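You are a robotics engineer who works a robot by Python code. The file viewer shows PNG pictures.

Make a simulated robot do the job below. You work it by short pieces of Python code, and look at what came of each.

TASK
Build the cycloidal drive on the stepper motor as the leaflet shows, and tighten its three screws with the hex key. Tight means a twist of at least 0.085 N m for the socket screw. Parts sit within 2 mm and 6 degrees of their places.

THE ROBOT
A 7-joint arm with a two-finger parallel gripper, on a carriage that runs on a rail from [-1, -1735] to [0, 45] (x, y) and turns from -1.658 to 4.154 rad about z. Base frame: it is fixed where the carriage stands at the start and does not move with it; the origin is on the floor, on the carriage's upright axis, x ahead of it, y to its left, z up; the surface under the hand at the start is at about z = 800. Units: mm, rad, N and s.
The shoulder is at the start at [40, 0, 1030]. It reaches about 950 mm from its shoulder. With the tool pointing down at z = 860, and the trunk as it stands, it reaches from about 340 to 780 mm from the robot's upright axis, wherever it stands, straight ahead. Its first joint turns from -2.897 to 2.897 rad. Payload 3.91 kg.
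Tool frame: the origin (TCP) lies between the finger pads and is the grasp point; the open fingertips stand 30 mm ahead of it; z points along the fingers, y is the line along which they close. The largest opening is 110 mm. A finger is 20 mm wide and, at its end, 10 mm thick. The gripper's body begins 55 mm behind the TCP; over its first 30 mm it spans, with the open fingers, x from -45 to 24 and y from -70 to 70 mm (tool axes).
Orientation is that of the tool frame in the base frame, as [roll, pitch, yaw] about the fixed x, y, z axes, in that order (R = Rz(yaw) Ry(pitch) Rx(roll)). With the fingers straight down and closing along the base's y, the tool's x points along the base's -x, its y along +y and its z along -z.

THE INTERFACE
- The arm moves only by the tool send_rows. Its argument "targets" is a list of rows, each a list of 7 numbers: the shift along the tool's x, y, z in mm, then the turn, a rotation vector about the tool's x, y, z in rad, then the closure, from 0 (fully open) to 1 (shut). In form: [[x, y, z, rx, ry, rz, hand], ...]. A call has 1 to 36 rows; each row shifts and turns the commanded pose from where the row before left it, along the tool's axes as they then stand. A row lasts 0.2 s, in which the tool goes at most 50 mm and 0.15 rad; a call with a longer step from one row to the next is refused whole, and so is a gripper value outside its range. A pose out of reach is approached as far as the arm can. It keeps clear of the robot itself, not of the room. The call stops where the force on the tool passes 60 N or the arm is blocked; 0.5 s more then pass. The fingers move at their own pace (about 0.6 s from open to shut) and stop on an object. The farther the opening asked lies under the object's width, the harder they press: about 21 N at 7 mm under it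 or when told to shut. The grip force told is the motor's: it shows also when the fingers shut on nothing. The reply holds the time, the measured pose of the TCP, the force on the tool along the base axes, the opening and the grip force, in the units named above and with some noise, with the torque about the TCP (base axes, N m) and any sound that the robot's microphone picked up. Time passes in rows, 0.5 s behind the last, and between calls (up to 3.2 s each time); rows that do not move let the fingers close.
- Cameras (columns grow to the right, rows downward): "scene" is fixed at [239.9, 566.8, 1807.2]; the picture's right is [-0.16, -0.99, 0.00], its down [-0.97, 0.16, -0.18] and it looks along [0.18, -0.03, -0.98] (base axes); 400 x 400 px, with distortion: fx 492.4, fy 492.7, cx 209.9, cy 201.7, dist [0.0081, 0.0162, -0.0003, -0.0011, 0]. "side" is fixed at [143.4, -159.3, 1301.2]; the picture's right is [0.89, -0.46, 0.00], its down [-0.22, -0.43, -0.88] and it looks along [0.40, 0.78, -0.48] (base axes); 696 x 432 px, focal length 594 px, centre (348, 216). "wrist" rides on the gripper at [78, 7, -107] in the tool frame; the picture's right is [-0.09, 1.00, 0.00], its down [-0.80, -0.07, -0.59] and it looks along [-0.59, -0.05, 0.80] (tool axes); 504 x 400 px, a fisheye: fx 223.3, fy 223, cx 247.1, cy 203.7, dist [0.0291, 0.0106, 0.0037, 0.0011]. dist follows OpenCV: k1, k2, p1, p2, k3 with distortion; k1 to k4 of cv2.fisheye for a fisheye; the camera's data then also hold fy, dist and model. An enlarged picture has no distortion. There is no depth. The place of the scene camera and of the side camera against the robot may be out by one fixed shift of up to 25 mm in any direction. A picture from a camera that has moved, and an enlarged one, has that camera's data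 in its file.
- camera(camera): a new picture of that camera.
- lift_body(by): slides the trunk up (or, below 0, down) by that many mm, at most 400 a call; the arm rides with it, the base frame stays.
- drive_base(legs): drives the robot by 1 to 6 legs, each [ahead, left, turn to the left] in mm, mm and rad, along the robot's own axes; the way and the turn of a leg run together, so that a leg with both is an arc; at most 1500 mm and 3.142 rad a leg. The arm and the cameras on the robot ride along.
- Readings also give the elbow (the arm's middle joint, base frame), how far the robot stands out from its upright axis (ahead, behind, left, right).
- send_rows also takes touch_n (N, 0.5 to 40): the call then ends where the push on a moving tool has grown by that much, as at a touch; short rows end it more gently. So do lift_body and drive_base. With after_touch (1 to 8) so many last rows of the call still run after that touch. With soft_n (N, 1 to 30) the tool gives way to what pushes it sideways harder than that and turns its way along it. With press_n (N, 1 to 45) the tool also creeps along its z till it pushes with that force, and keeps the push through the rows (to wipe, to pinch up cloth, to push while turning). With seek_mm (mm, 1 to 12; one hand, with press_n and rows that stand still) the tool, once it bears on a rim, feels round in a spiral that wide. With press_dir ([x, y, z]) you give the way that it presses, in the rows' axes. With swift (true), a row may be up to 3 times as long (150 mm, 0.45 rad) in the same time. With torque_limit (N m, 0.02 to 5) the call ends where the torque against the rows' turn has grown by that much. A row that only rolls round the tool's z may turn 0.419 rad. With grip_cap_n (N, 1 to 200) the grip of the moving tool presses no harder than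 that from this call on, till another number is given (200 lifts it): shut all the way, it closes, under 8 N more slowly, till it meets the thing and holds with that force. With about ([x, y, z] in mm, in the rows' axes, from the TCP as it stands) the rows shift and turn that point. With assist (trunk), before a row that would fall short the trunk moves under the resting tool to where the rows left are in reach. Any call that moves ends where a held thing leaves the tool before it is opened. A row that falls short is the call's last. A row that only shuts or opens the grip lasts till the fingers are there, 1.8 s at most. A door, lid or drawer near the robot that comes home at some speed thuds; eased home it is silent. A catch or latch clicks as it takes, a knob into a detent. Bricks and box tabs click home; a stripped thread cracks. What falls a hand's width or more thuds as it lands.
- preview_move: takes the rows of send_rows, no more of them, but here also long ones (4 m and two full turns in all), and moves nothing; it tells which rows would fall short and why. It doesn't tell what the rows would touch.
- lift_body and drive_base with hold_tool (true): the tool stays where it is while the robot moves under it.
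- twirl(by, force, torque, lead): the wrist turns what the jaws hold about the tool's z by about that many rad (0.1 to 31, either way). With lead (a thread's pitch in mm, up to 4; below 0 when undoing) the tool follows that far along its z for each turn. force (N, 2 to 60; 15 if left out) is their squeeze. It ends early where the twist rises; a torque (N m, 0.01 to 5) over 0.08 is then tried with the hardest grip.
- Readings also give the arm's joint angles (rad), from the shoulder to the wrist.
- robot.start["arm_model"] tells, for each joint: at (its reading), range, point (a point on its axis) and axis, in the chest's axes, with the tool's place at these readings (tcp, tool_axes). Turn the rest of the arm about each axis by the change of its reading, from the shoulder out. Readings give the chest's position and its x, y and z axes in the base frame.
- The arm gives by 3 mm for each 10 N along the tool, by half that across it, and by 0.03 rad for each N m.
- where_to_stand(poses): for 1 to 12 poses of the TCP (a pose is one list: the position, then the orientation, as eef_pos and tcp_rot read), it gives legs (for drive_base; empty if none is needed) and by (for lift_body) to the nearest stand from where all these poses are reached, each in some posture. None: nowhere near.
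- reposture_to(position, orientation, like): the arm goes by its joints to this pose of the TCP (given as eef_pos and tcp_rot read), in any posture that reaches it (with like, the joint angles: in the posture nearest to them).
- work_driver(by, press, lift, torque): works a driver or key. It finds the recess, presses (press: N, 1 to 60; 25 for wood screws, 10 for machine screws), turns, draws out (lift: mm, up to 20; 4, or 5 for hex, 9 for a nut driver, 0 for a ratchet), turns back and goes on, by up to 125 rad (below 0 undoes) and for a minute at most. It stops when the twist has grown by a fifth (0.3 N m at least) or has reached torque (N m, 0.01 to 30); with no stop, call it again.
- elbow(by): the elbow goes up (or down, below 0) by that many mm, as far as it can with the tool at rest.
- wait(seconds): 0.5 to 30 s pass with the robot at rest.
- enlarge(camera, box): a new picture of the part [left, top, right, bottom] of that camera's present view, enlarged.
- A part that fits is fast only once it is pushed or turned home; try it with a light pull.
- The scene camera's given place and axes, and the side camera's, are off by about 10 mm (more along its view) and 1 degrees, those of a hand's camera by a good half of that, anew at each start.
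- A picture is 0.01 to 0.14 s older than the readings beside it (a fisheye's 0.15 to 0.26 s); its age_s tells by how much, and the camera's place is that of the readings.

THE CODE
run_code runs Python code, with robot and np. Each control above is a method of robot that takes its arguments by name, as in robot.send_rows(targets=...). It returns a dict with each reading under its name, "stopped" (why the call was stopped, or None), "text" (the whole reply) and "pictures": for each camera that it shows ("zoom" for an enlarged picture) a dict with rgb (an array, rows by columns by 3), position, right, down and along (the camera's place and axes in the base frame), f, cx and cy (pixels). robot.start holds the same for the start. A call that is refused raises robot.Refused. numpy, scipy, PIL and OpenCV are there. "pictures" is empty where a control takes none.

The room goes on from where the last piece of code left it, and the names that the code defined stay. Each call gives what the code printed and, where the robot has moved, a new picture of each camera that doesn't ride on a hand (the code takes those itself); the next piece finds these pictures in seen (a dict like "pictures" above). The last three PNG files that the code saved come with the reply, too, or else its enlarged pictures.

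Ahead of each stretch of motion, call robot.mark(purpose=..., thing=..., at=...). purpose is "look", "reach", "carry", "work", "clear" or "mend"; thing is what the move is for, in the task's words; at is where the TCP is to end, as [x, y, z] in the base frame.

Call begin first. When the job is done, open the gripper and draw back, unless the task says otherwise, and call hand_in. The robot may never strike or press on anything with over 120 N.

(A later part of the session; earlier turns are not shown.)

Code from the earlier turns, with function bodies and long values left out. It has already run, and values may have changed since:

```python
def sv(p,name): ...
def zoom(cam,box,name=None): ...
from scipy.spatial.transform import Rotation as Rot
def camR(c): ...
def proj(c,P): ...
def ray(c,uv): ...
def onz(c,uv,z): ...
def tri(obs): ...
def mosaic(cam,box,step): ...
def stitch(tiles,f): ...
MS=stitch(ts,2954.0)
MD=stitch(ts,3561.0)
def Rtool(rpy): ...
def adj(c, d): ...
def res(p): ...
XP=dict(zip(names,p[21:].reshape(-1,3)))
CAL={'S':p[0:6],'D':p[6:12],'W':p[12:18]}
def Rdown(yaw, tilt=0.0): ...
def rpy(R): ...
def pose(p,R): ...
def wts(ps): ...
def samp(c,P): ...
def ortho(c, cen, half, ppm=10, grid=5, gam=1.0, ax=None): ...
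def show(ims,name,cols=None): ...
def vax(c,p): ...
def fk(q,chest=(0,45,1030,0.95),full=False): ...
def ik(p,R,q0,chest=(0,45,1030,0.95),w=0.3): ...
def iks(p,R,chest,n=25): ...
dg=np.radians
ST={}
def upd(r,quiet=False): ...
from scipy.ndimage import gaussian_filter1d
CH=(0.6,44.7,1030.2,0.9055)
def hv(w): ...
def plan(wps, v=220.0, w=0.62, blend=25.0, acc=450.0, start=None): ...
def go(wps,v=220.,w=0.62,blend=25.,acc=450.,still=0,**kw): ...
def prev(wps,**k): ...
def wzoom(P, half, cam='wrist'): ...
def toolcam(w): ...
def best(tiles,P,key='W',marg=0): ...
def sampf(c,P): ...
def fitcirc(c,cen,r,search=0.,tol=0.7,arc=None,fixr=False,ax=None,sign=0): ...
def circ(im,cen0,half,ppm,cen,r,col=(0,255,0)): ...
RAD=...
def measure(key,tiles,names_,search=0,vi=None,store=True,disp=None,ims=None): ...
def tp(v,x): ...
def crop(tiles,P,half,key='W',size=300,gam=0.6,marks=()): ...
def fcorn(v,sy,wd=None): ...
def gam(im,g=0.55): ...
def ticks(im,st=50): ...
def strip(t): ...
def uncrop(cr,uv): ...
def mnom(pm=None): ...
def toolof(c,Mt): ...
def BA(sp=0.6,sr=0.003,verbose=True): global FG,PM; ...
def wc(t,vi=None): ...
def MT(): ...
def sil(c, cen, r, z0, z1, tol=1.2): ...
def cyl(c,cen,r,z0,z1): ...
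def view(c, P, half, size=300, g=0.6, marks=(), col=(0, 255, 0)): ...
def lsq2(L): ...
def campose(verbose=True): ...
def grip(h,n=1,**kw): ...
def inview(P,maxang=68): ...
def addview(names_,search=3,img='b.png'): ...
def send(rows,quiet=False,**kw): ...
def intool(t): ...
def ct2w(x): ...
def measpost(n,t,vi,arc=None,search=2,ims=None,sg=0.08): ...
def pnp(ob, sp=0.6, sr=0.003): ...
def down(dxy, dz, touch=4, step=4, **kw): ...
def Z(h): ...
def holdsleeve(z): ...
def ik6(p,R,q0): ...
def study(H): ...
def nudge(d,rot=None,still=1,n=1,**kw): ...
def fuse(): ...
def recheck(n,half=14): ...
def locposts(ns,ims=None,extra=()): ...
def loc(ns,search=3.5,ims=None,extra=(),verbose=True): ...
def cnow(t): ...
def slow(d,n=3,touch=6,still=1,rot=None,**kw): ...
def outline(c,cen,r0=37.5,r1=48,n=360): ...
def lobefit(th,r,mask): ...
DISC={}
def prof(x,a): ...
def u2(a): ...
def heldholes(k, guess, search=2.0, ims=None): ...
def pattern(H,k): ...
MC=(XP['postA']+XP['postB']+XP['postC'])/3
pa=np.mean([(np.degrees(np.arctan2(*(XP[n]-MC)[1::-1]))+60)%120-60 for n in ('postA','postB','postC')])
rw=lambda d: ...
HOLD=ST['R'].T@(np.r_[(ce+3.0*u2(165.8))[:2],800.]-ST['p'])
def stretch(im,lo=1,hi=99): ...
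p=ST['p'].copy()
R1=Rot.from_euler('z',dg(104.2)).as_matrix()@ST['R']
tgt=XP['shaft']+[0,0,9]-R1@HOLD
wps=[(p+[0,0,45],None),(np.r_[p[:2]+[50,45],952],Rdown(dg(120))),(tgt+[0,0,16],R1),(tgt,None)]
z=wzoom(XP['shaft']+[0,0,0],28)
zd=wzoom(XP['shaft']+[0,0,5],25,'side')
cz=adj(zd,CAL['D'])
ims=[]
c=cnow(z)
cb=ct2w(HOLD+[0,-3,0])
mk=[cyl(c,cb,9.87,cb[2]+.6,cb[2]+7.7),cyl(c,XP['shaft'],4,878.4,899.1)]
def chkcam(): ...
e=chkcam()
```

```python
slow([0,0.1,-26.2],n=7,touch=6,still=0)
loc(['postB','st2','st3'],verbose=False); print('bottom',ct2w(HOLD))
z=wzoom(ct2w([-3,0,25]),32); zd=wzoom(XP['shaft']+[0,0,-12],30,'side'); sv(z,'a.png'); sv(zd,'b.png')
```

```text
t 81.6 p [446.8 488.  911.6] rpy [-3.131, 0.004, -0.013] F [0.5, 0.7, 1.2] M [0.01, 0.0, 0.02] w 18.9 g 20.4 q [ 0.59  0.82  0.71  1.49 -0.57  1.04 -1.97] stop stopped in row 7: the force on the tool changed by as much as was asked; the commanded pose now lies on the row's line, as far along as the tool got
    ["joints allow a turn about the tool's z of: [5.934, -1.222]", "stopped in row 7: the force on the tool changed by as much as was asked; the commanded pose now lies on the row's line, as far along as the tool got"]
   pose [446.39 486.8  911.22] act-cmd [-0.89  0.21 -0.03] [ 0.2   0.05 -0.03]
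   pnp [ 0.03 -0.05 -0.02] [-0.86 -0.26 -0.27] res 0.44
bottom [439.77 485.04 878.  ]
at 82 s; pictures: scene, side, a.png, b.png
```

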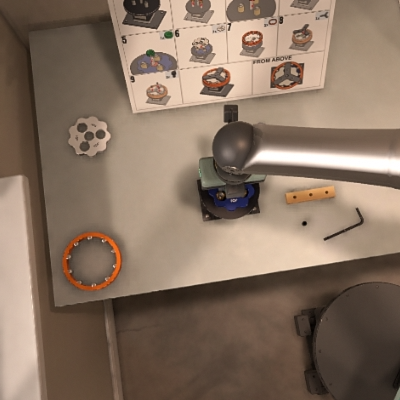

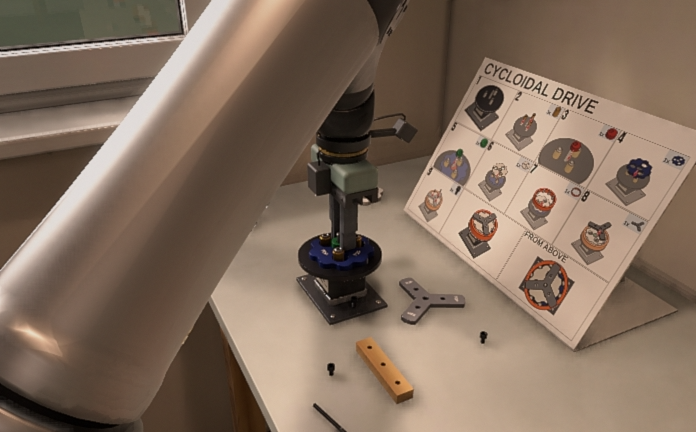

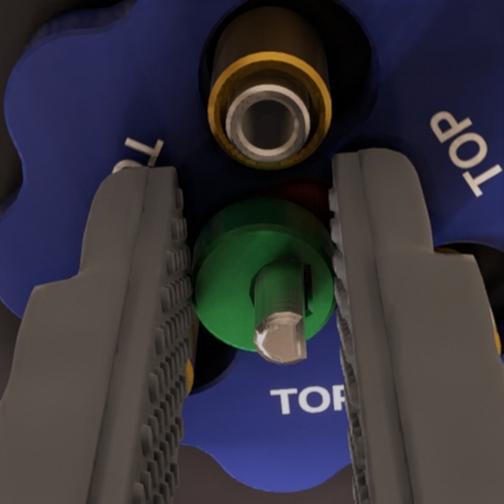

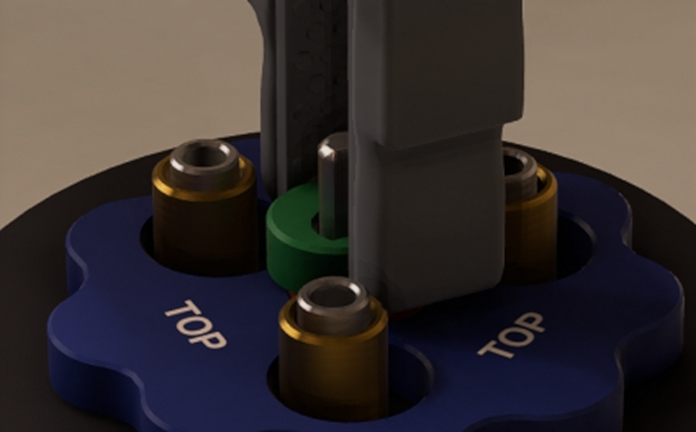

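```python
def track(poses,q0,w=1.0):
    qs=[]; q=q0.copy()
    for p_,R_ in poses:
        for _ in range(2): q,e=ik(p_,R_,q,CH,w=w)
        qs.append(np.r_[q,e])
    return np.array(qs)
def white(hd,tilt):
    R=Rdown(dg(hd+180),-dg(tilt)); off=-5.4 if round((hd-41.2)/20)%2==0 else 5.4
    con=np.r_[(DISC['wh']['c']+off*u2(hd))[:2],801.2]     # lowest corner of the pad
    tip=con+9.5*R[:,0]; g=tip-30*R[:,2]
    Rz=Rot.from_euler('z',dg(-31.1)).as_matrix(); R2=Rz@R; g2=np.r_[MC[:2]+[0,3],878.4]+Rz@(g-np.r_[DISC['wh']['c'][:2],800.])
    return g,R,g2,R2
p=ST['p'].copy()
for hd,tilt in ((41.2,48),(41.2,52),(61.2,52)):
    g,Rw,g2,Rw2=white(hd,tilt)
    wps=[(p+[0,0,50],None),(p+[25,40,70],Rdown(dg(190),-dg(12))),(g+[-22,-25,90],Rw),(g+[0,0,25],None),(g,None)]
    rows,poses=plan(wps,v=200); qs=track(poses,ST['q']); print(hd,tilt,g,len(rows)); print(qs[[4,7,-3,-1]])
    rows2,poses2=plan([(g+[-20,-20,60],None),(g2+[25,40,45],Rw2),(g2+[0,0,30],None),(g2,None)],start=(g,Rw)); print(track(poses2,qs[-1,:7])[[3,6,-1]])
    print(robot.preview_move(targets=rows+rows2)['text'])
```

```text
41.2 48 [596.38 741.99 828.33] 15
[[ 0.49  0.77  0.7   1.36 -0.73  1.05 -2.08  0.  ]
 [ 0.36  0.91  0.63  1.23 -0.97  0.79 -2.13  0.  ]
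 [ 0.19  1.33  0.58  0.69 -1.19  0.5  -2.36  0.  ]
 [ 0.17  1.42  0.58  0.6  -1.18  0.49 -2.39  0.  ]]
[[ 0.18  1.02  0.34  1.18 -1.37  0.42 -1.82  0.  ]
 [ 0.09  0.71  0.21  1.65 -1.56  0.56 -1.23  0.  ]
 [ 0.06  0.57  0.18  2.04 -1.75  0.67 -0.78  0.  ]]
every row is in reach
41.2 52 [594.98 740.77 827.16] 16
[[ 0.5   0.77  0.7   1.37 -0.71  1.06 -2.07  0.  ]
 [ 0.38  0.87  0.62  1.29 -0.96  0.8  -2.08  0.  ]
 [ 0.18  1.29  0.47  0.78 -1.32  0.39 -2.13  0.  ]
 [ 0.16  1.37  0.46  0.71 -1.32  0.37 -2.13  0.  ]]
[[ 0.14  1.    0.27  1.24 -1.61  0.37 -1.53  0.  ]
 [ 0.1   0.72  0.24  1.69 -1.74  0.61 -1.06  0.  ]
 [ 0.08  0.59  0.23  2.06 -1.86  0.76 -0.68  0.  ]]
every row is in reach
61.2 52 [606.46 745.19 827.16] 18
[[ 0.5   0.77  0.71  1.38 -0.71  1.06 -2.08  0.  ]
 [ 0.46  0.86  0.7   1.32 -0.89  0.81 -2.22  0.  ]
 [ 0.41  1.58  1.41  0.65 -1.57  0.56 -2.99  1.11]
 [ 0.38  1.63  1.38  0.61 -1.57  0.51 -2.99  4.56]]
[[ 0.65  1.41  1.32  1.21 -1.96  0.64 -2.32  0.  ]
 [ 0.87  1.29  1.38  1.75 -2.25  1.01 -1.72  0.  ]
 [ 1.02  1.26  1.38  2.15 -2.36  1.28 -1.38  0.  ]]
would fall short: row 17 (row 17: joint 7 at its end (1 is at the shoulder); short by 19.0 mm and 0.0 rad; another posture of the arm reaches the last pose; with assist the robot looks for a place from which the rows are in reach)
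at 82 s; pictures: scene, side
```

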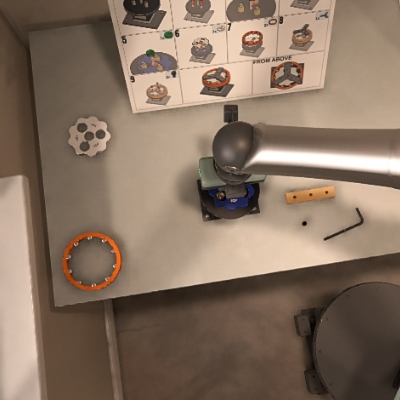

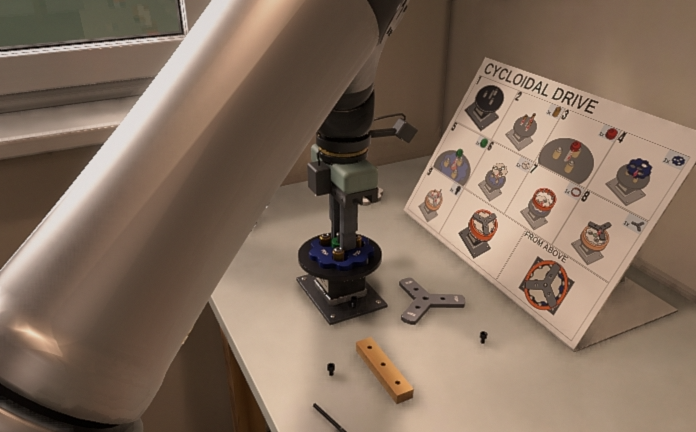

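```python
gW,Rw,gW2,Rw2=white(41.2,48); tgt=gW+[0,0,22]
robot.mark(purpose='clear',thing='green cam',at=[float(a) for a in p+[0,0,50]])
wps=[(p+[0.5,0,48],None,hv(26)),(p+[14,26,66],Rdown(dg(187),-dg(8))),(gW+[-26,-26,95],Rdown(dg(219),-dg(46)),0.0),(gW+[0,0,42],Rw),(tgt,None)]
rows,poses=plan(wps,v=190,blend=20,acc=350); print(np.array([np.r_[a[0],a[0]+30*a[1][:,2],110*(1-r_[6])] for a,r_ in zip(poses,rows)])[[0,1,2,3,4,6,8,10,12,-3,-2,-1]])
robot.mark(purpose='reach',thing='white disc',at=[float(a) for a in gW])
send([Z(hv(26))]*2+rows+[Z(0)]*2)
vi=addview(['wh0','wh1','wh2','wh3'],img='b.png'); BA(verbose=False); ST['p'],ST['R']=toolof(wc(ST['w'],vi),MT()); print('err',ST['p']-tgt,np.degrees(Rot.from_matrix(ST['R']@Rw.T).as_rotvec()))
sv(ST['w'],'w.png')
```

```text
[[446.99 487.73 917.99 446.95 488.07 887.99  26.  ]
 [447.21 487.74 938.2  447.17 488.07 908.2   26.  ]
 [450.23 493.15 962.79 451.07 493.47 932.8   26.  ]
 [458.65 509.35 973.95 462.08 509.8  944.15  26.  ]
 [472.09 534.37 971.75 478.04 535.94 942.39 110.  ]
 [503.04 591.57 956.5  513.51 596.53 928.83 110.  ]
 [534.   648.77 941.25 548.04 657.57 916.24 110.  ]
 [564.95 705.91 925.9  581.42 718.77 904.37 110.  ]
 [593.23 738.85 875.9  610.01 753.4  855.73 110.  ]
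 [593.23 738.85 875.9  610.01 753.4  855.73 110.  ]
 [596.31 741.93 857.04 613.09 756.61 836.97 110.  ]
 [596.38 741.99 850.33 613.15 756.68 830.26 110.  ]]
t 85.8 p [595.4 741.6 848.3] rpy [3.14, -0.832, 0.722] F [-0.7, -0.6, 0.3] M [-0.01, 0.02, 0.0] w 110.0 g 0.0 q [ 0.17  1.37  0.55  0.63 -1.13  0.5  -2.41] stop None
    ['mean force: [0.06, -0.07, -0.11]', "joints allow a turn about the tool's z of: [6.109, -0.524]"]
   pose [594.53 740.34 846.79] act-cmd [-2.03 -0.35 -2.45] [0.01 0.22 0.07]
W 7 wh0 [-0.02 -1.01] 10.17 0.009
W 7 wh1 [-0.06 -0.63] 10.76 0.001
W 7 wh2 [ 0.35 -1.13] 10.75 0.001
W 7 wh3 [-0.34 -1.32] 10.76 0.002
cost 39.06517576076751 FG [9.57 0.95] PM [  77.93    6.83 -106.85]
S [ 0.84  0.74 -0.62] [-3.32  2.04 -4.49]
D [ 0.35 -0.77 -0.21] [-8.39 -7.41  1.34]
W [ 0.18 -0.23 -0.32] [-0.4   6.03  1.71]
view 0 [-0.01 -0.19 -0.06] [-0.    0.14 -0.16]
view 1 [ 0.08  0.03 -0.  ] [ 0.45  0.06 -0.44]
view 2 [ 0.12 -0.06  0.29] [-0.38 -0.15  0.09]
view 3 [ 0.06 -0.12 -0.06] [-0.2  -0.25  0.25]
view 4 [-0.03  0.   -0.07] [-0.11 -0.87  0.09]
view 5 [-0.    0.01 -0.06] [-1.61  0.17  0.06]
view 6 [ 0.04 -0.03 -0.02] [-0.16 -0.17 -0.16]
view 7 [ 0.03 -0.04 -0.02] [-0.17 -0.02 -0.3 ]
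sd bh1 [0.44 0.37 0.56] sd W [0.34 0.39 0.48]
err [-1.94 -1.31 -2.96] [-0.19  0.22  0.13]
at 86 s; pictures: scene, side, b.png, w.png
```

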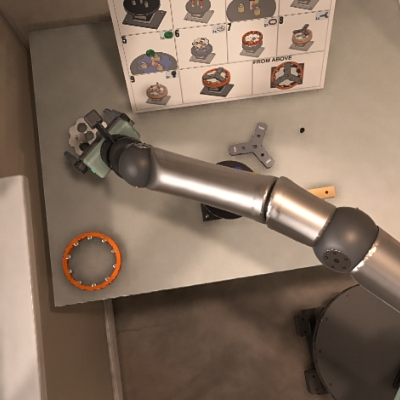

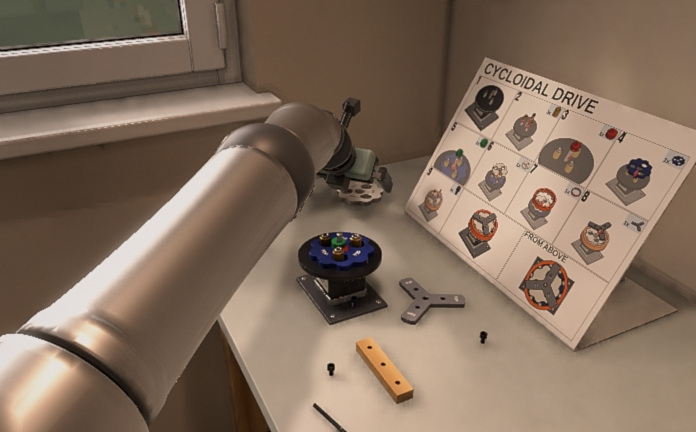

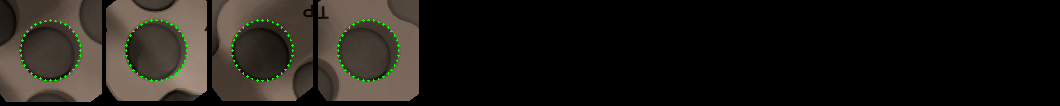

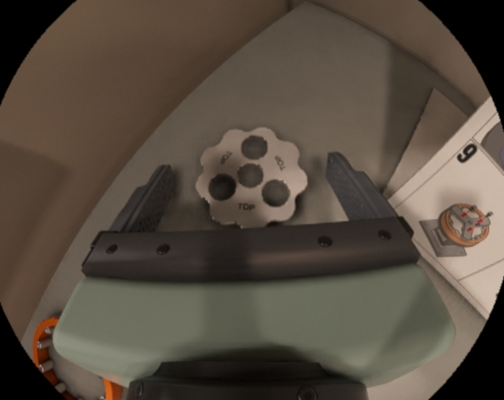

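```python
H=np.array([XP['wh'+str(i)] for i in range(4)]); DISC['wh']['c']=H.mean(0); print(H.mean(0)); gW,Rw,gW2,Rw2=white(41.2,48)
slow(gW-ST['p'],n=4)
RAD.update(wh0=10.25,wh1=10.8,wh2=10.8,wh3=10.8)
loc(['wh0','wh1','wh2','wh3']); print('err',ST['p']-gW,np.degrees(Rot.from_matrix(ST['R']@Rw.T).as_rotvec()),'low corners',ct2w([-9.5,55,30]),ct2w([-9.5,-55,30]))
zd=wzoom(XP['wh0'],70,'side'); sv(zd,'a.png')
```

```text
[612.86 756.35 808.19]
t 87.0 p [598.7 743.8 830.2] rpy [3.14, -0.832, 0.722] F [0.3, 0.0, -0.3] M [0.0, 0.02, 0.03] w 110.0 g 0.0 q [ 0.16  1.43  0.57  0.54 -1.11  0.5  -2.46] stop None
    ["joints allow a turn about the tool's z of: [5.934, -0.524]"]
   pose [598.82 742.83 829.45] act-cmd [-0.18  0.55 -0.76] [0.03 0.2  0.09]
   wh0 [ 0.24 -0.02] 10.18 0.003 
   wh1 [0.2  0.26] 10.76 0.003 
   wh2 [ 0.5  -0.14] 10.76 0.001 
   wh3 [ 0.03 -0.16] 10.77 0.002 
   pnp [-0.   -0.01 -0.01] [-0.12  0.29 -0.92] res 0.7
err [1.58 0.32 1.97] [-0.21  0.21  0.14] low corners [646.58 711.75 803.1 ] [573.92 794.34 803.06]
at 87 s; pictures: scene, side, a.png
```

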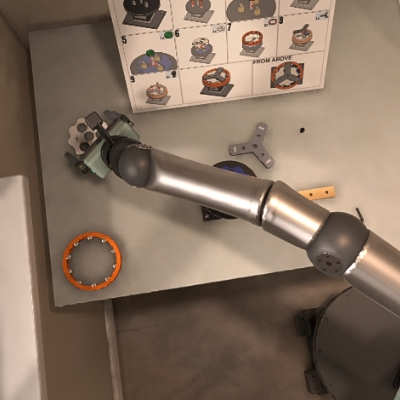

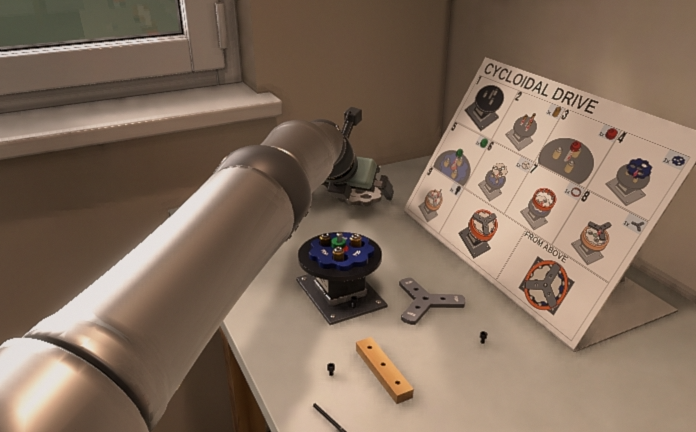

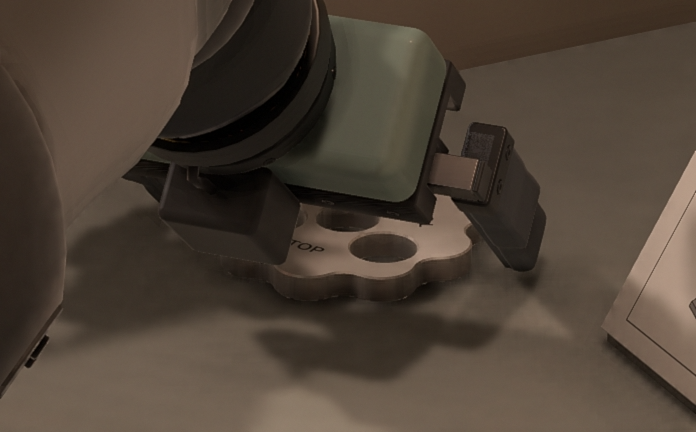

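```python
slow([-0.9,-0.3,-1.8],n=1,touch=4,still=0)
loc(['wh0','wh1','wh2','wh3'],verbose=False); print('err',ST['p']-gW,'low corners',ct2w([-9.5,55,30]),ct2w([-9.5,-55,30])); pW,RW_=ST['p'].copy(),ST['R'].copy()
if ct2w([-9.5,0,30])[2]<802.6:
    send([Z(hv(100)),Z(hv(94)),Z(1.0),Z(1.0)])
    ST['p'],ST['R']=pW,RW_; NRM=ST['R'].T@[0,0,1.]; RAD.update(wh0=10.4,wh1=11,wh2=11,wh3=11)
    ims=[]; HB=heldholes('wh',{n:ST['R'].T@(XP[n]-ST['p']) for n in ('wh0','wh1','wh2','wh3')},ims=ims); ce,an=pattern(HB,'wh'); print(ce,an); show(ims,'b.png')
sv(ST['w'],'w.png')
```

```text
t 87.5 p [598.2 744.  828.3] rpy [3.14, -0.832, 0.72] F [0.2, -0.7, -0.1] M [-0.03, 0.03, -0.01] w 110.0 g 0.1 q [ 0.16  1.42  0.56  0.56 -1.12  0.49 -2.44] stop None
    ["joints allow a turn about the tool's z of: [5.934, -0.524]"]
   pose [596.79 741.34 828.05] act-cmd [-1.32 -0.64 -0.36] [-0.    0.18  0.03]
   pnp [ 0.16 -0.05 -0.03] [-0.56 -1.68 -0.76] res 0.42
err [1.07 0.67 0.92] low corners [646.11 712.11 802.12] [573.51 794.75 802.05]
t 88.9 p [598.4 744.  828.2] rpy [-3.142, -0.834, 0.72] F [0.2, 0.2, -0.2] M [0.0, 0.02, -0.01] w 88.4 g 21.1 q [ 0.16  1.43  0.56  0.56 -1.12  0.49 -2.44] stop None
    ['mean force: [-0.31, 0.09, -0.16]', "joints allow a turn about the tool's z of: [5.934, -0.524]"]
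   pose [596.95 741.32 827.95] act-cmd [-1.16 -0.66 -0.45] [0.03 0.2  0.03]
   wh0 [-1.15  0.24 30.13] [0.99 0.41 1.1 ] 10.32 0.001
   wh1 [-11.74  18.9   18.45] [0.96 0.46 1.06] 10.93 0.002
   wh2 [ -6.7  -22.74  23.97] [0.97 0.39 1.07] 10.91 0.003
   wh3 [14.99  4.57 47.97] [1.04 0.42 1.15] 10.94 0.003
[614.25 757.01 808.19] [31.09 31.14 31.1 ]
at 89 s; pictures: scene, side, b.png, w.png
```

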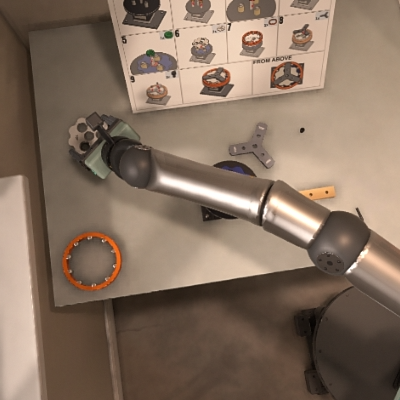

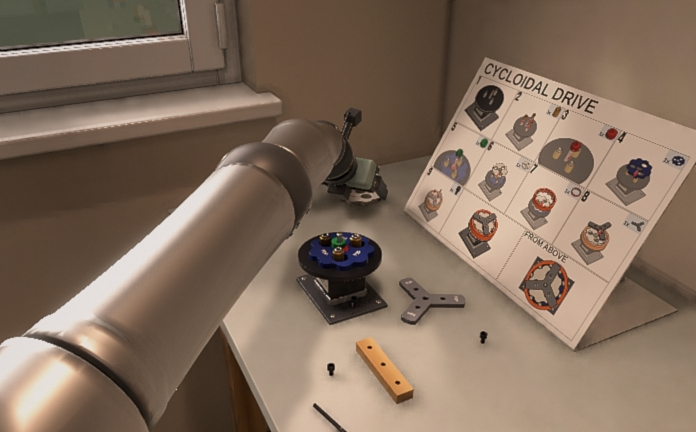

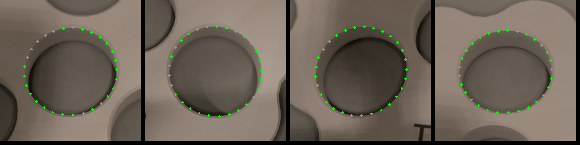

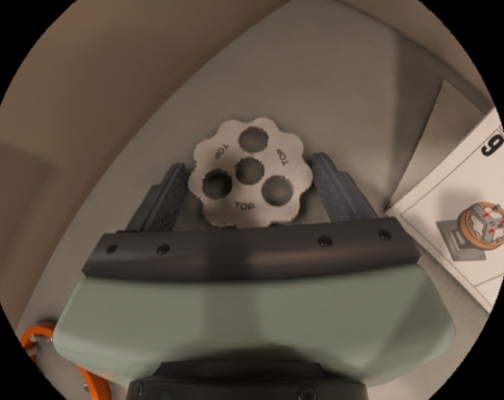

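```python
def rescale(H,k,r0=24.43):
    P=np.array([H[k+str(i)] for i in range(4)]); r=np.linalg.norm(P[1:]-P.mean(0),axis=1); cp=MT()['position']; s=r0/r.mean(); print('   pattern',r,s)
    return {n:cp+(x-cp)*s for n,x in H.items()}
HB=rescale(HB,'wh'); ce,an=pattern(HB,'wh'); print(ce,an)
ST['p']=ST['p']+[0,0,808.0-ce[2]]; ce,an=pattern(HB,'wh'); print('tool',ST['p'],'low corner',ct2w([-9.5,0,30]))
MC=(XP['postA']+XP['postB']+XP['postC'])/3
p=ST['p'].copy(); R1=Rot.from_euler('z',dg(pa-an.mean())).as_matrix()@ST['R']; HOLD=ST['R'].T@(np.r_[ce[:2],800.]-p); print(HOLD)
tgt=np.r_[MC[:2]+[0,1.0],898.]-R1@HOLD
robot.mark(purpose='carry',thing='white disc',at=[float(a) for a in tgt+[0,2,-19.6]])
wps=[(p+[-14,-16,45],None),(p+[-80,-105,122],Rot.from_euler('z',dg(-14)).as_matrix()@ST['R']),(tgt+[0,0,24],R1),(tgt,None)]
rows,poses=plan(wps,v=170,blend=22,acc=300); print(np.array([a[0]+a[1]@HOLD for a in poses])); print(robot.preview_move(targets=rows)['text'])
go(wps,v=170,blend=22,acc=300,still=2)
z=wzoom(np.r_[MC[:2],895],62); sv(z,'a.png'); zd=wzoom(np.r_[MC[:2],890],62,'side'); sv(zd,'b.png')
```

```text
pattern [24.43 24.43 24.44] 0.9998206316915654
[614.24 757.   808.22] [31.09 31.14 31.1 ]
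tool [597.87 742.97 829.04] low corner [609.81 753.43 801.86]
[-7.07  0.24 35.47]
[[612.69 755.23 805.  ]
 [608.02 749.9  819.99]
 [599.62 739.74 843.8 ]
 [585.1  718.52 863.6 ]
 [569.88 695.96 882.22]
 [554.6  673.36 900.84]
 [539.17 650.41 918.47]
 [522.45 622.97 922.  ]
 [505.37 594.39 922.  ]
 [488.24 565.78 922.  ]
 [471.05 537.16 922.  ]
 [453.8  508.53 922.  ]
 [441.56 488.26 917.46]
 [440.19 485.99 903.47]
 [440.16 485.94 898.  ]]
every row is in reach
t 92.4 p [418.5 482.9 928.7] rpy [3.133, -0.832, 0.19] F [-0.1, 0.2, -0.1] M [-0.02, 0.04, -0.02] w 88.4 g 20.8 q [ 0.02  0.52  0.14  2.04 -1.66  0.64 -0.88] stop None
    ['mean force: [-0.3, -0.06, -0.37]', "joints allow a turn about the tool's z of: [3.84, -2.094]"]
   pose [416.66 482.16 929.74] act-cmd [-2.06  0.37  2.98] [-0.26  0.33  0.1 ]
   err [-2.24 -0.2   2.71] [-0.39  0.25  0.04]
at 92 s; pictures: scene, side, a.png, b.png
```

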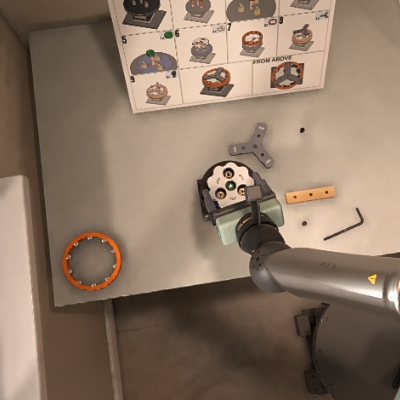

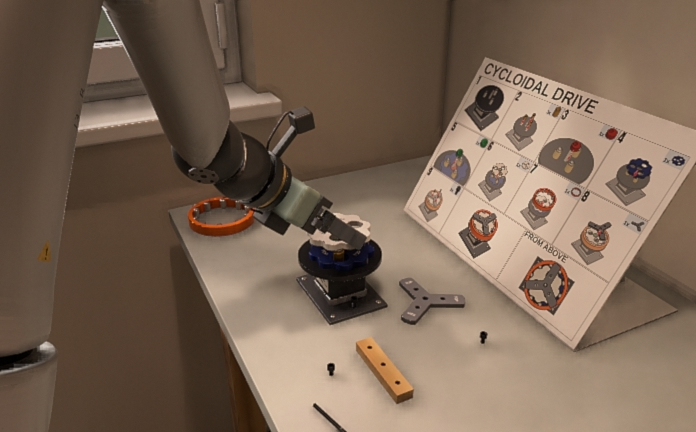

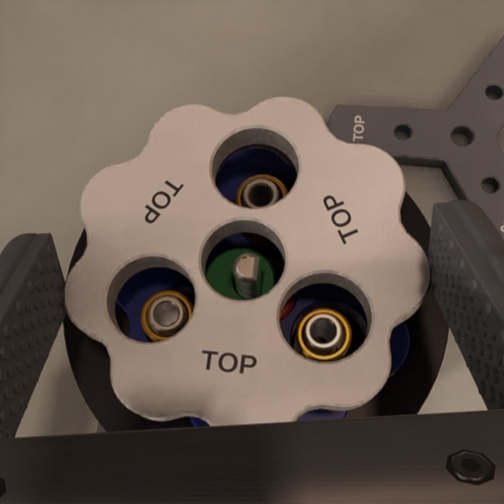

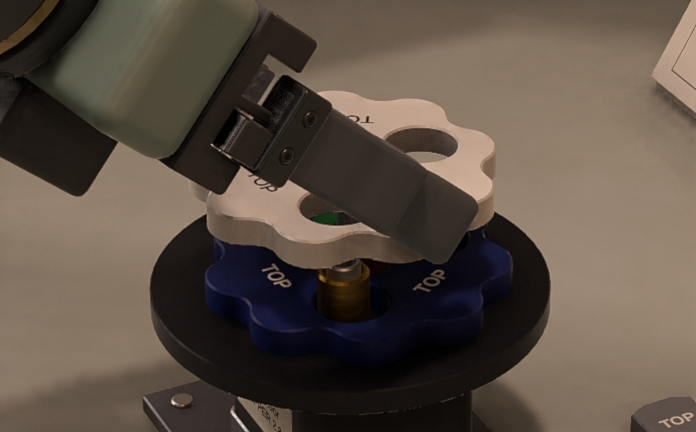

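```python
HB2=heldholes('wh',HB,search=1.0); rescale(HB2,'wh')
ims=[]; loc(['postA','postC','postB','st0','st1'],ims=ims); show(ims,'b.png')
ce,an=pattern(HB2,'wh'); print('disc centre',ce-MC,an,'normal',ST['R']@NRM)
c1=adj(wzoom(np.r_[MC[:2],900],45,'scene'),CAL['S']); cz=adj(zd,CAL['D'])
for n in HB2: P=ct2w(HB2[n]); print(n,fitcirc(c1,P,RAD[n]-.1,0,0.9)[0]-P)
show([view(cz,ct2w(HB2['wh0']),55,600,0.7,[[ce+prof(DISC['wh']['x'],a-dg(30))*np.array([np.cos(a),np.sin(a),0])+[0,0,dz] for a in np.linspace(0,6.28,120) for dz in (-0.3,-7.6)]])],'a.png')
```

```text
wh0 [-1.15  0.24 30.08] [-0.02 -0.01 -0.02] 10.31 0.004
   wh1 [-11.73  18.89  18.42] [-0.01 -0.   -0.01] 10.91 0.004
   wh2 [ -6.69 -22.73  23.93] [-0.01  0.   -0.01] 10.89 0.004
   wh3 [14.99  4.58 47.93] [-0.01  0.01 -0.01] 10.9 0.003
   pattern [24.41 24.43 24.44] 1.0000686087492503
   postA [ 0.42 -0.14] 4.97 0.124 REJECTED
   postC [-1.39 -1.09] 5.01 0.103 REJECTED
   postB [ 0.57 -0.16] 4.89 0.132 REJECTED
   st0 [-1.26 -0.76] 4.55 0.051 
   st1 [-1.27 -0.69] 3.53 0.051 
   pnp [ 0.1  -0.05 -0.05] [-0.35 -0.63 -0.04] res 0.31
disc centre [-1.56  1.27 18.87] [0.15 0.18 0.13] normal [0.   0.01 1.  ]
wh0 [ 0.21 -0.54  0.  ]
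wh1 [ 0.21 -0.6   0.  ]
wh2 [ 0.17 -0.54  0.  ]
wh3 [ 0.21 -0.52  0.  ]
at 92 s; pictures: b.png, a.png
```

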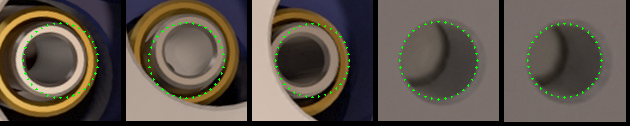

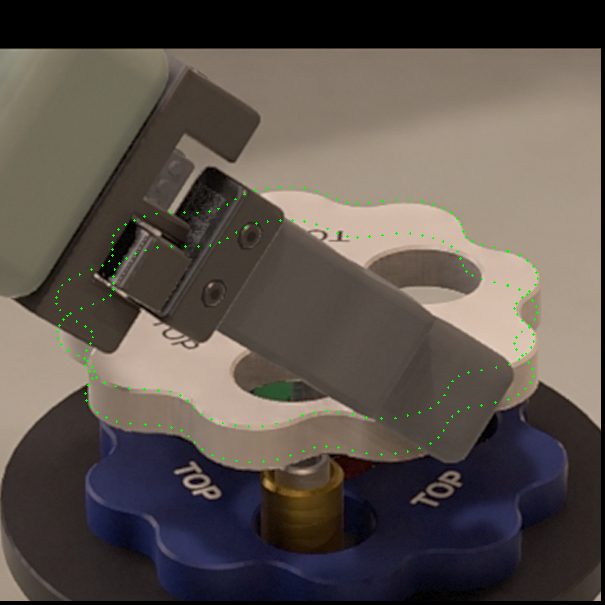

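```python
HB=HB2
def chkdisc(k):
    loc(['st0','st1','st2'],verbose=False); H=heldholes(k,HB,search=0.8) if False else HB
    ce,an=pattern(H,k); c1=adj(wzoom(ce,45,'scene'),CAL['S']); d=np.array([fitcirc(c1,ct2w(H[n]),RAD[n]-.1,1.5,0.6)[0]-ct2w(H[n]) for n in H])
    print('wrist says',ce-MC,an,'scene says',ce+np.median(d,0)-MC,'spread',d.std(0)); return ce+np.median(d,0)*0.7
slow([1.0,1.8,-9.8],n=3)
ce=chkdisc('wh'); z=wzoom(np.r_[MC[:2],890],42); sv(z,'a.png')
```

```text
t 93.4 p [419.9 484.2 918.9] rpy [3.133, -0.832, 0.19] F [-0.6, 1.7, -0.6] M [0.0, -0.05, 0.0] w 88.4 g 21.3 q [ 0.02  0.54  0.14  2.03 -1.69  0.64 -0.84] stop None
    ["joints allow a turn about the tool's z of: [3.84, -2.094]"]
   pose [420.02 483.49 918.11] act-cmd [ 0.26 -0.14  1.14] [-0.25  0.17  0.11]
   pnp [-0.05  0.01  0.02] [0.02 0.38 0.01] res 0.28
wrist says [0.58 1.9  6.89] [0.09 0.13 0.07] scene says [0.61 2.32 6.89] spread [0.03 0.04 0.  ]
at 93 s; pictures: scene, side, a.png
```

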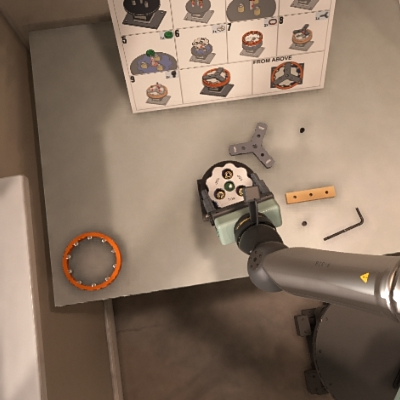

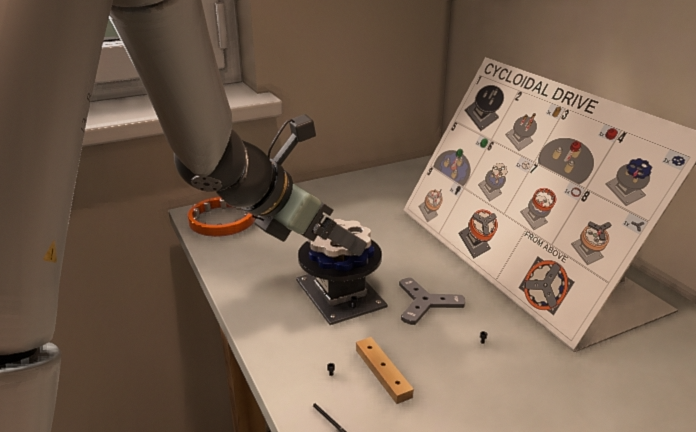

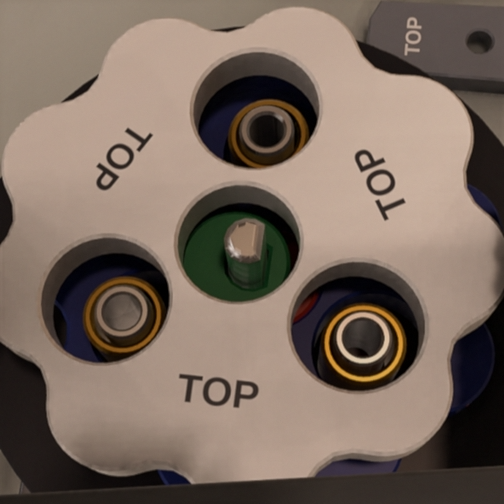

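```python
send([rw([-0.5,0.45,-0.5]),Z(1.0)]+[rw([0,0,-2.1])]*5,touch_n=4)
HB2=heldholes('wh',HB,search=1.0); rescale(HB2,'wh'); ce=chkdisc('wh'); z=wzoom(np.r_[MC[:2],885],42); sv(z,'a.png'); zd=wzoom(np.r_[MC[:2],882],55,'side'); sv(zd,'b.png')
```

```text
t 95.7 p [420.1 484.1 908.1] rpy [3.135, -0.834, 0.186] F [0.5, 0.1, -0.6] M [0.04, 0.03, 0.01] w 88.4 g 20.8 q [ 0.02  0.56  0.13  2.03 -1.74  0.64 -0.8 ] stop stopped in row 7: the force on the tool changed by as much as was asked; the commanded pose now lies on the row's line, as far along as the tool got
    ["joints allow a turn about the tool's z of: [3.84, -2.269]", "stopped in row 7: the force on the tool changed by as much as was asked; the commanded pose now lies on the row's line, as far along as the tool got"]
   pose [418.34 484.03 907.05] act-cmd [-0.96 -0.1   1.08] [-0.06  0.16  0.14]
   wh0 [-1.16  0.23 30.07] [-0.01 -0.   -0.01] 10.31 0.001
   wh1 [-11.73  18.9   18.42] [0. 0. 0.] 10.91 0.002
   wh2 [ -6.69 -22.72  23.93] [0.   0.01 0.  ] 10.89 0.002
   wh3 [14.98  4.59 47.91] [-0.01  0.01 -0.02] 10.9 0.002
   pattern [24.4  24.42 24.43] 1.0005079693094576
   pnp [ 0.13 -0.   -0.05] [-0.08 -0.82 -0.25] res 0.2
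wrist says [ 0.46  2.84 -3.49] [0.18 0.21 0.16] scene says [ 0.53  2.45 -3.49] spread [0.02 0.04 0.  ]
at 96 s; pictures: scene, side, a.png, b.png
```

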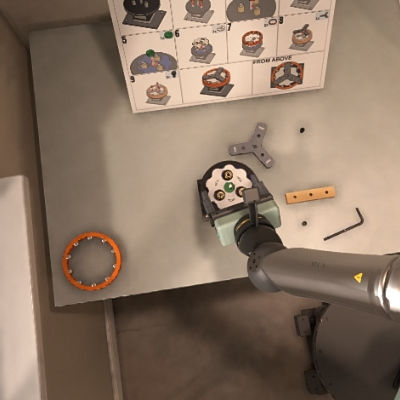

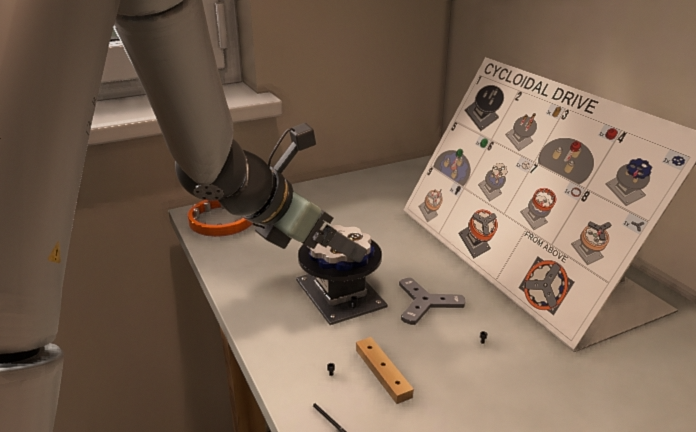

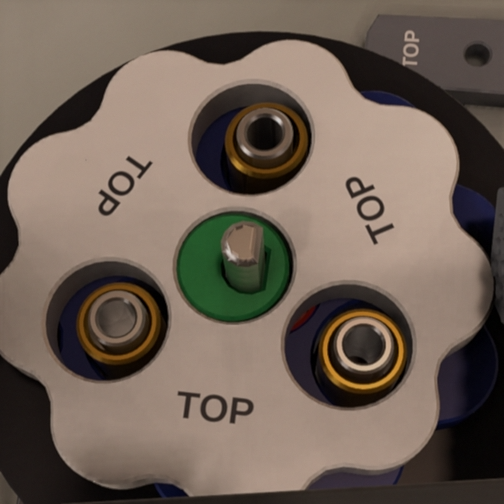

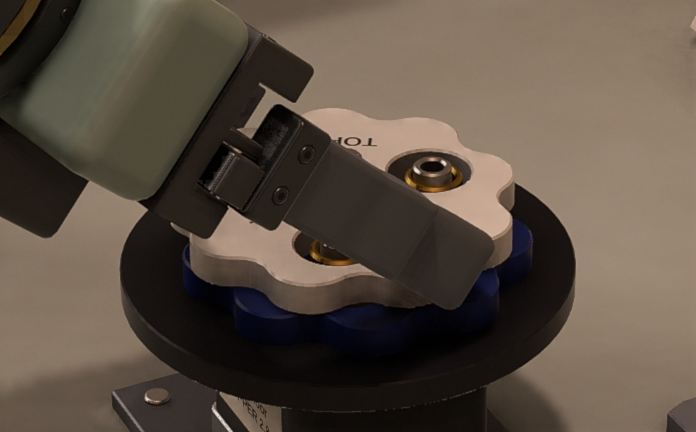

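```python
cS=adj(MS,CAL['S']); cD=adj(MD,CAL['D'])
c1=adj(wzoom([347,777,818],66,'scene'),CAL['S'])
g=onz(cS,[253,966],818.3)
a=fitcirc(cS,g,57.5,2,0.7,arc=(-30,150)); b=fitcirc(cS,g,49.3,1.5,0.7,arc=(160,340)); print(a,b); print(fitcirc(c1,a[0],57.5,1,0.7,arc=(-30,150)))
print('side',fitcirc(cD,a[0],a[1],0,1.5,arc=(20,150),fixr=True))
RC=a[0].copy(); pins=[]; ims=[]
for k in range(10):
    P=RC+47.3*u2(-1.5+36*k)+[0,0,.3]; ce,r_,rms=fitcirc(cS,P,3.0,1.2,0.4); pins.append(ce); ims.append(circ(ortho(cS,P,7,9,0,0.8),P,7,9,ce,r_))
pins=np.array(pins); pc=pins.mean(0); print(pc,np.linalg.norm(pins-pc,axis=1),(np.degrees(np.arctan2(*(pins-pc).T[1::-1]))+18)%36-18)
show(ims,'a.png',10)
P=pins[2]; show([ortho(cD,P-[0,0,9],(14,15),12,2,0.7,vax(cD,P)),ortho(cD,RC+57.5*u2(258)-[0,0,9],(14,15),12,2,0.7,vax(cD,P))],'b.png')
```

```text
(array([348.28, 777.84, 818.3 ]), np.float64(57.73944433335682), np.float64(0.04424626190282408)) (array([348.24, 778.08, 818.3 ]), np.float64(49.819556992254455), np.float64(0.06588298977535204))
(array([348.3 , 777.86, 818.3 ]), np.float64(57.694409175690225), np.float64(0.04019467370645184))
side (array([348.2 , 776.57, 818.3 ]), np.float64(57.73944433335682), np.float64(0.11516745645451812))
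[348.36 777.89 818.6 ] [47.82 47.88 47.78 47.74 47.73 47.8  47.82 47.78 47.73 47.77] [-1.25 -1.31 -1.34 -1.26 -1.27 -1.24 -1.3  -1.36 -1.38 -1.24]
at 96 s; pictures: a.png, b.png
```

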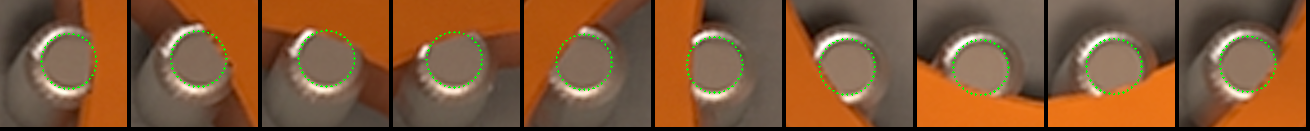

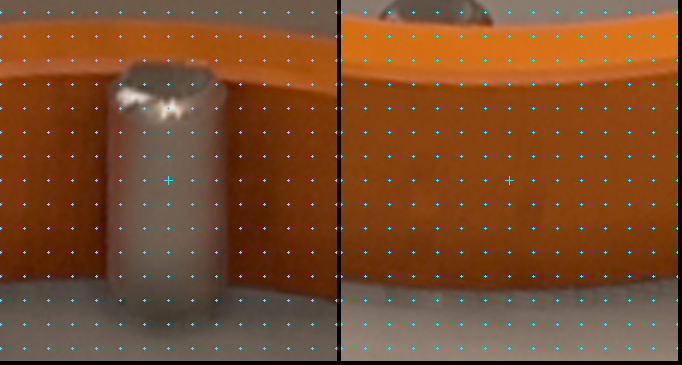

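```python
RC=np.array([348.3,777.85,817.8]); RA=-1.3
p=ST['p'].copy()
robot.mark(purpose='clear',thing='white disc',at=[float(a) for a in p+[0,0,45]])
R1=Rdown(dg(160.7)); gR=np.r_[(RC+50.3*u2(250.7))[:2],840.3]; tgt=gR+[0,0,20]
wps=[(p+[-4,0,46],None,hv(100)),(p+[-25,70,56],Rdown(dg(181),-dg(33)),hv(32)),(tgt+[4,-12,50],R1),(tgt+[0,0,22],None),(tgt,None)]
rows,poses=plan(wps,v=200,blend=20,acc=350); print(np.array([np.r_[a[0]+30*a[1][:,2],110*(1-r_[6])] for a,r_ in zip(poses,rows)])); print(robot.preview_move(targets=rows+[[0,0,21,0,0,0,hv(32)]])['text'])
for r_ in rows[:4]: r_[6]=hv(100)
robot.mark(purpose='reach',thing='orange ring',at=[float(a) for a in gR])
send([Z(hv(100))]*2+rows+[Z(hv(32))]*2); sv(ST['w'],'w.png')
z=wzoom(RC+20*u2(250),70); sv(z,'a.png')
```

```text
[[440.72 488.15 893.66 100.  ]
 [439.09 488.16 912.35 100.  ]
 [434.56 495.18 933.49  32.  ]
 [424.63 520.19 935.63  32.  ]
 [414.35 545.59 937.57  32.  ]
 [402.4  572.73 931.36  32.  ]
 [389.5  600.93 920.76  32.  ]
 [376.47 629.32 910.43  32.  ]
 [363.33 657.9  900.38  32.  ]
 [350.14 686.66 890.63  32.  ]
 [337.31 714.96 880.05  32.  ]
 [332.32 728.45 854.9   32.  ]
 [331.68 730.35 836.55  32.  ]
 [331.68 730.38 830.3   32.  ]]
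every row is in reach
t 99.5 p [331.5 729.8 861.5] rpy [3.142, 0.003, -0.337] F [-0.2, -0.1, -0.1] M [0.0, -0.01, -0.02] w 32.2 g 0.0 q [-0.07  1.23  0.49  0.68 -0.47  1.31 -1.52] stop None
    ['mean force: [0.08, 0.02, -0.42]', "joints allow a turn about the tool's z of: [4.712, -1.571]"]
   pose [331.4  729.2  861.73] act-cmd [-1.03 -1.4   2.82] [-0.04  0.25  0.2 ]
at 99 s; pictures: scene, side, w.png, a.png
```

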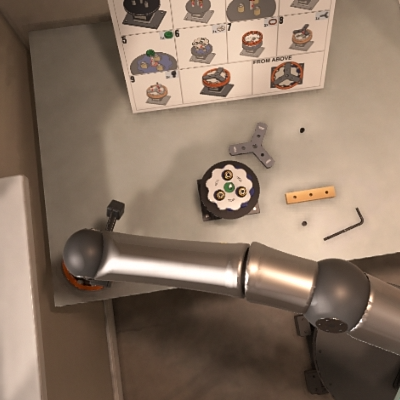

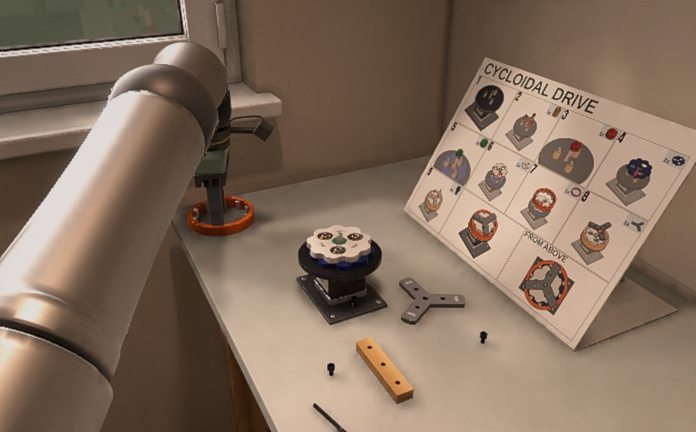

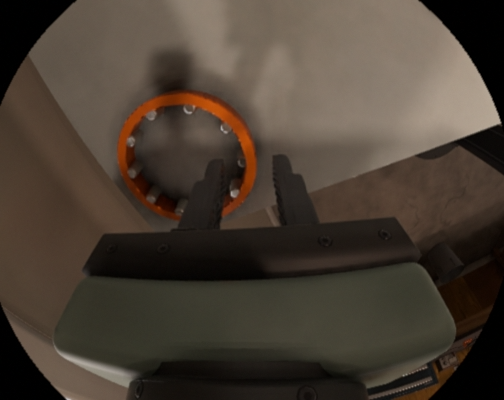

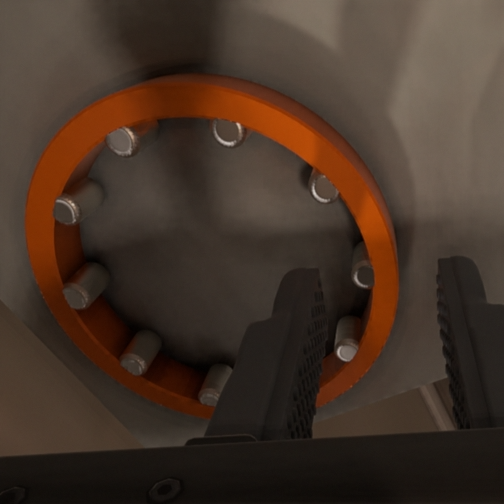

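```python
def motor_state(z_top=886.4,img='a.png'):
    c1=adj(wzoom(np.r_[MC[:2],885],62,'scene'),CAL['S']); c0=np.r_[MC[:2]+[0,3],z_top]; hs=[]
    for a in (0,120,240): hs.append(fitcirc(c1,c0+24.43*u2(a),10.9,1.5,0.5)[0])
    hs=np.array(hs); ce=hs.mean(0); an=(np.degrees(np.arctan2(*(hs-ce).T[1::-1]))+60)%120-60; print('white',ce-MC,an)
    ps=[fitcirc(c1,XP[n]-[0,0,.3],4.6,0,0.4)[0]-XP[n] for n in ('postA','postB','postC')]; print('posts',np.mean(ps,0))
    g=fitcirc(c1,np.r_[MC[:2]+[0,3],886.3],9.7,1.0,0.35); print('green',g[0]-MC,g[1:])
    c2=adj(wzoom(np.r_[MC[:2],887],16,'scene'),CAL['S']); c3=adj(wzoom(np.r_[MC[:2],887],20,'side'),CAL['D'])
    show([ortho(c1,np.r_[MC[:2],878.3],60,4,0,0.7),ortho(c2,np.r_[MC[:2]+[0,2],886.8],12,20,2,0.7),ortho(c3,np.r_[MC[:2]+[0,2],886.8],12,20,2,0.7)],img); return c1
c1=motor_state()
th,r=outline(c1,np.r_[MC[:2]+[0.5,-3],878.0],38,48); 
for k in range(10): XP['pin%d'%k]=RC+47.8*u2(RA+36*k); RAD['pin%d'%k]=3.3
ims=[]; loc(['pin0','pin1','pin2','pin6','pin8','pin9'],search=2.5,ims=ims); show(ims,'b.png'); print('err',ST['p']-tgt)
```

```text
white [ 0.53  2.48 -3.6 ] [0.25 0.26 0.26]
posts [ 0.31 -0.1  -0.3 ]
green [ 0.73  2.16 -3.7 ] (np.float64(9.96390913235173), np.float64(0.07335713663942436))
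   pin0 [-0.55  0.62] 3.18 0.09 REJECTED
   pin1 [-1.37  0.85] 3.55 0.188 REJECTED
   pin2 [-0.91  0.17] 3.46 0.156 REJECTED
   pin6 [-0.57  1.03] 3.15 0.081 REJECTED
   pin8 [-0.63  1.09] 3.01 0.148 REJECTED
   pin9 [-0.65  0.87] 3.14 0.125 REJECTED
Traceback (most recent call last):
  File "code76", line 13, in <module>
    ims=[]; loc(['pin0','pin1','pin2','pin6','pin8','pin9'],search=2.5,ims=ims); show(ims,'b.png'); print('err',ST['p']-tgt)
            ~~~^^^^^^^^^^^^^^^^^^^^^^^^^^^^^^^^^^^^^^^^^^^^^^^^^^^^^^^^^^^^^^^^
  File "code43", line 12, in loc
    return pnp(ob,sp=0.8,sr=0.0025)
  File "code30", line 13, in pnp
    n=least_squares(f,np.zeros(6),x_scale=[.002]*3+[1]*3).x; ST['n']=n; print('   pnp',np.degrees(n[:3]),n[3:],'res',np.abs(f(n)[6:]).max().round(2))
                                                                                                                     ~~~~~~~~~~~~~~~~~~~~^^
ValueError: zero-size array to reduction operation maximum which has no identity
at 99 s; pictures: a.png
```

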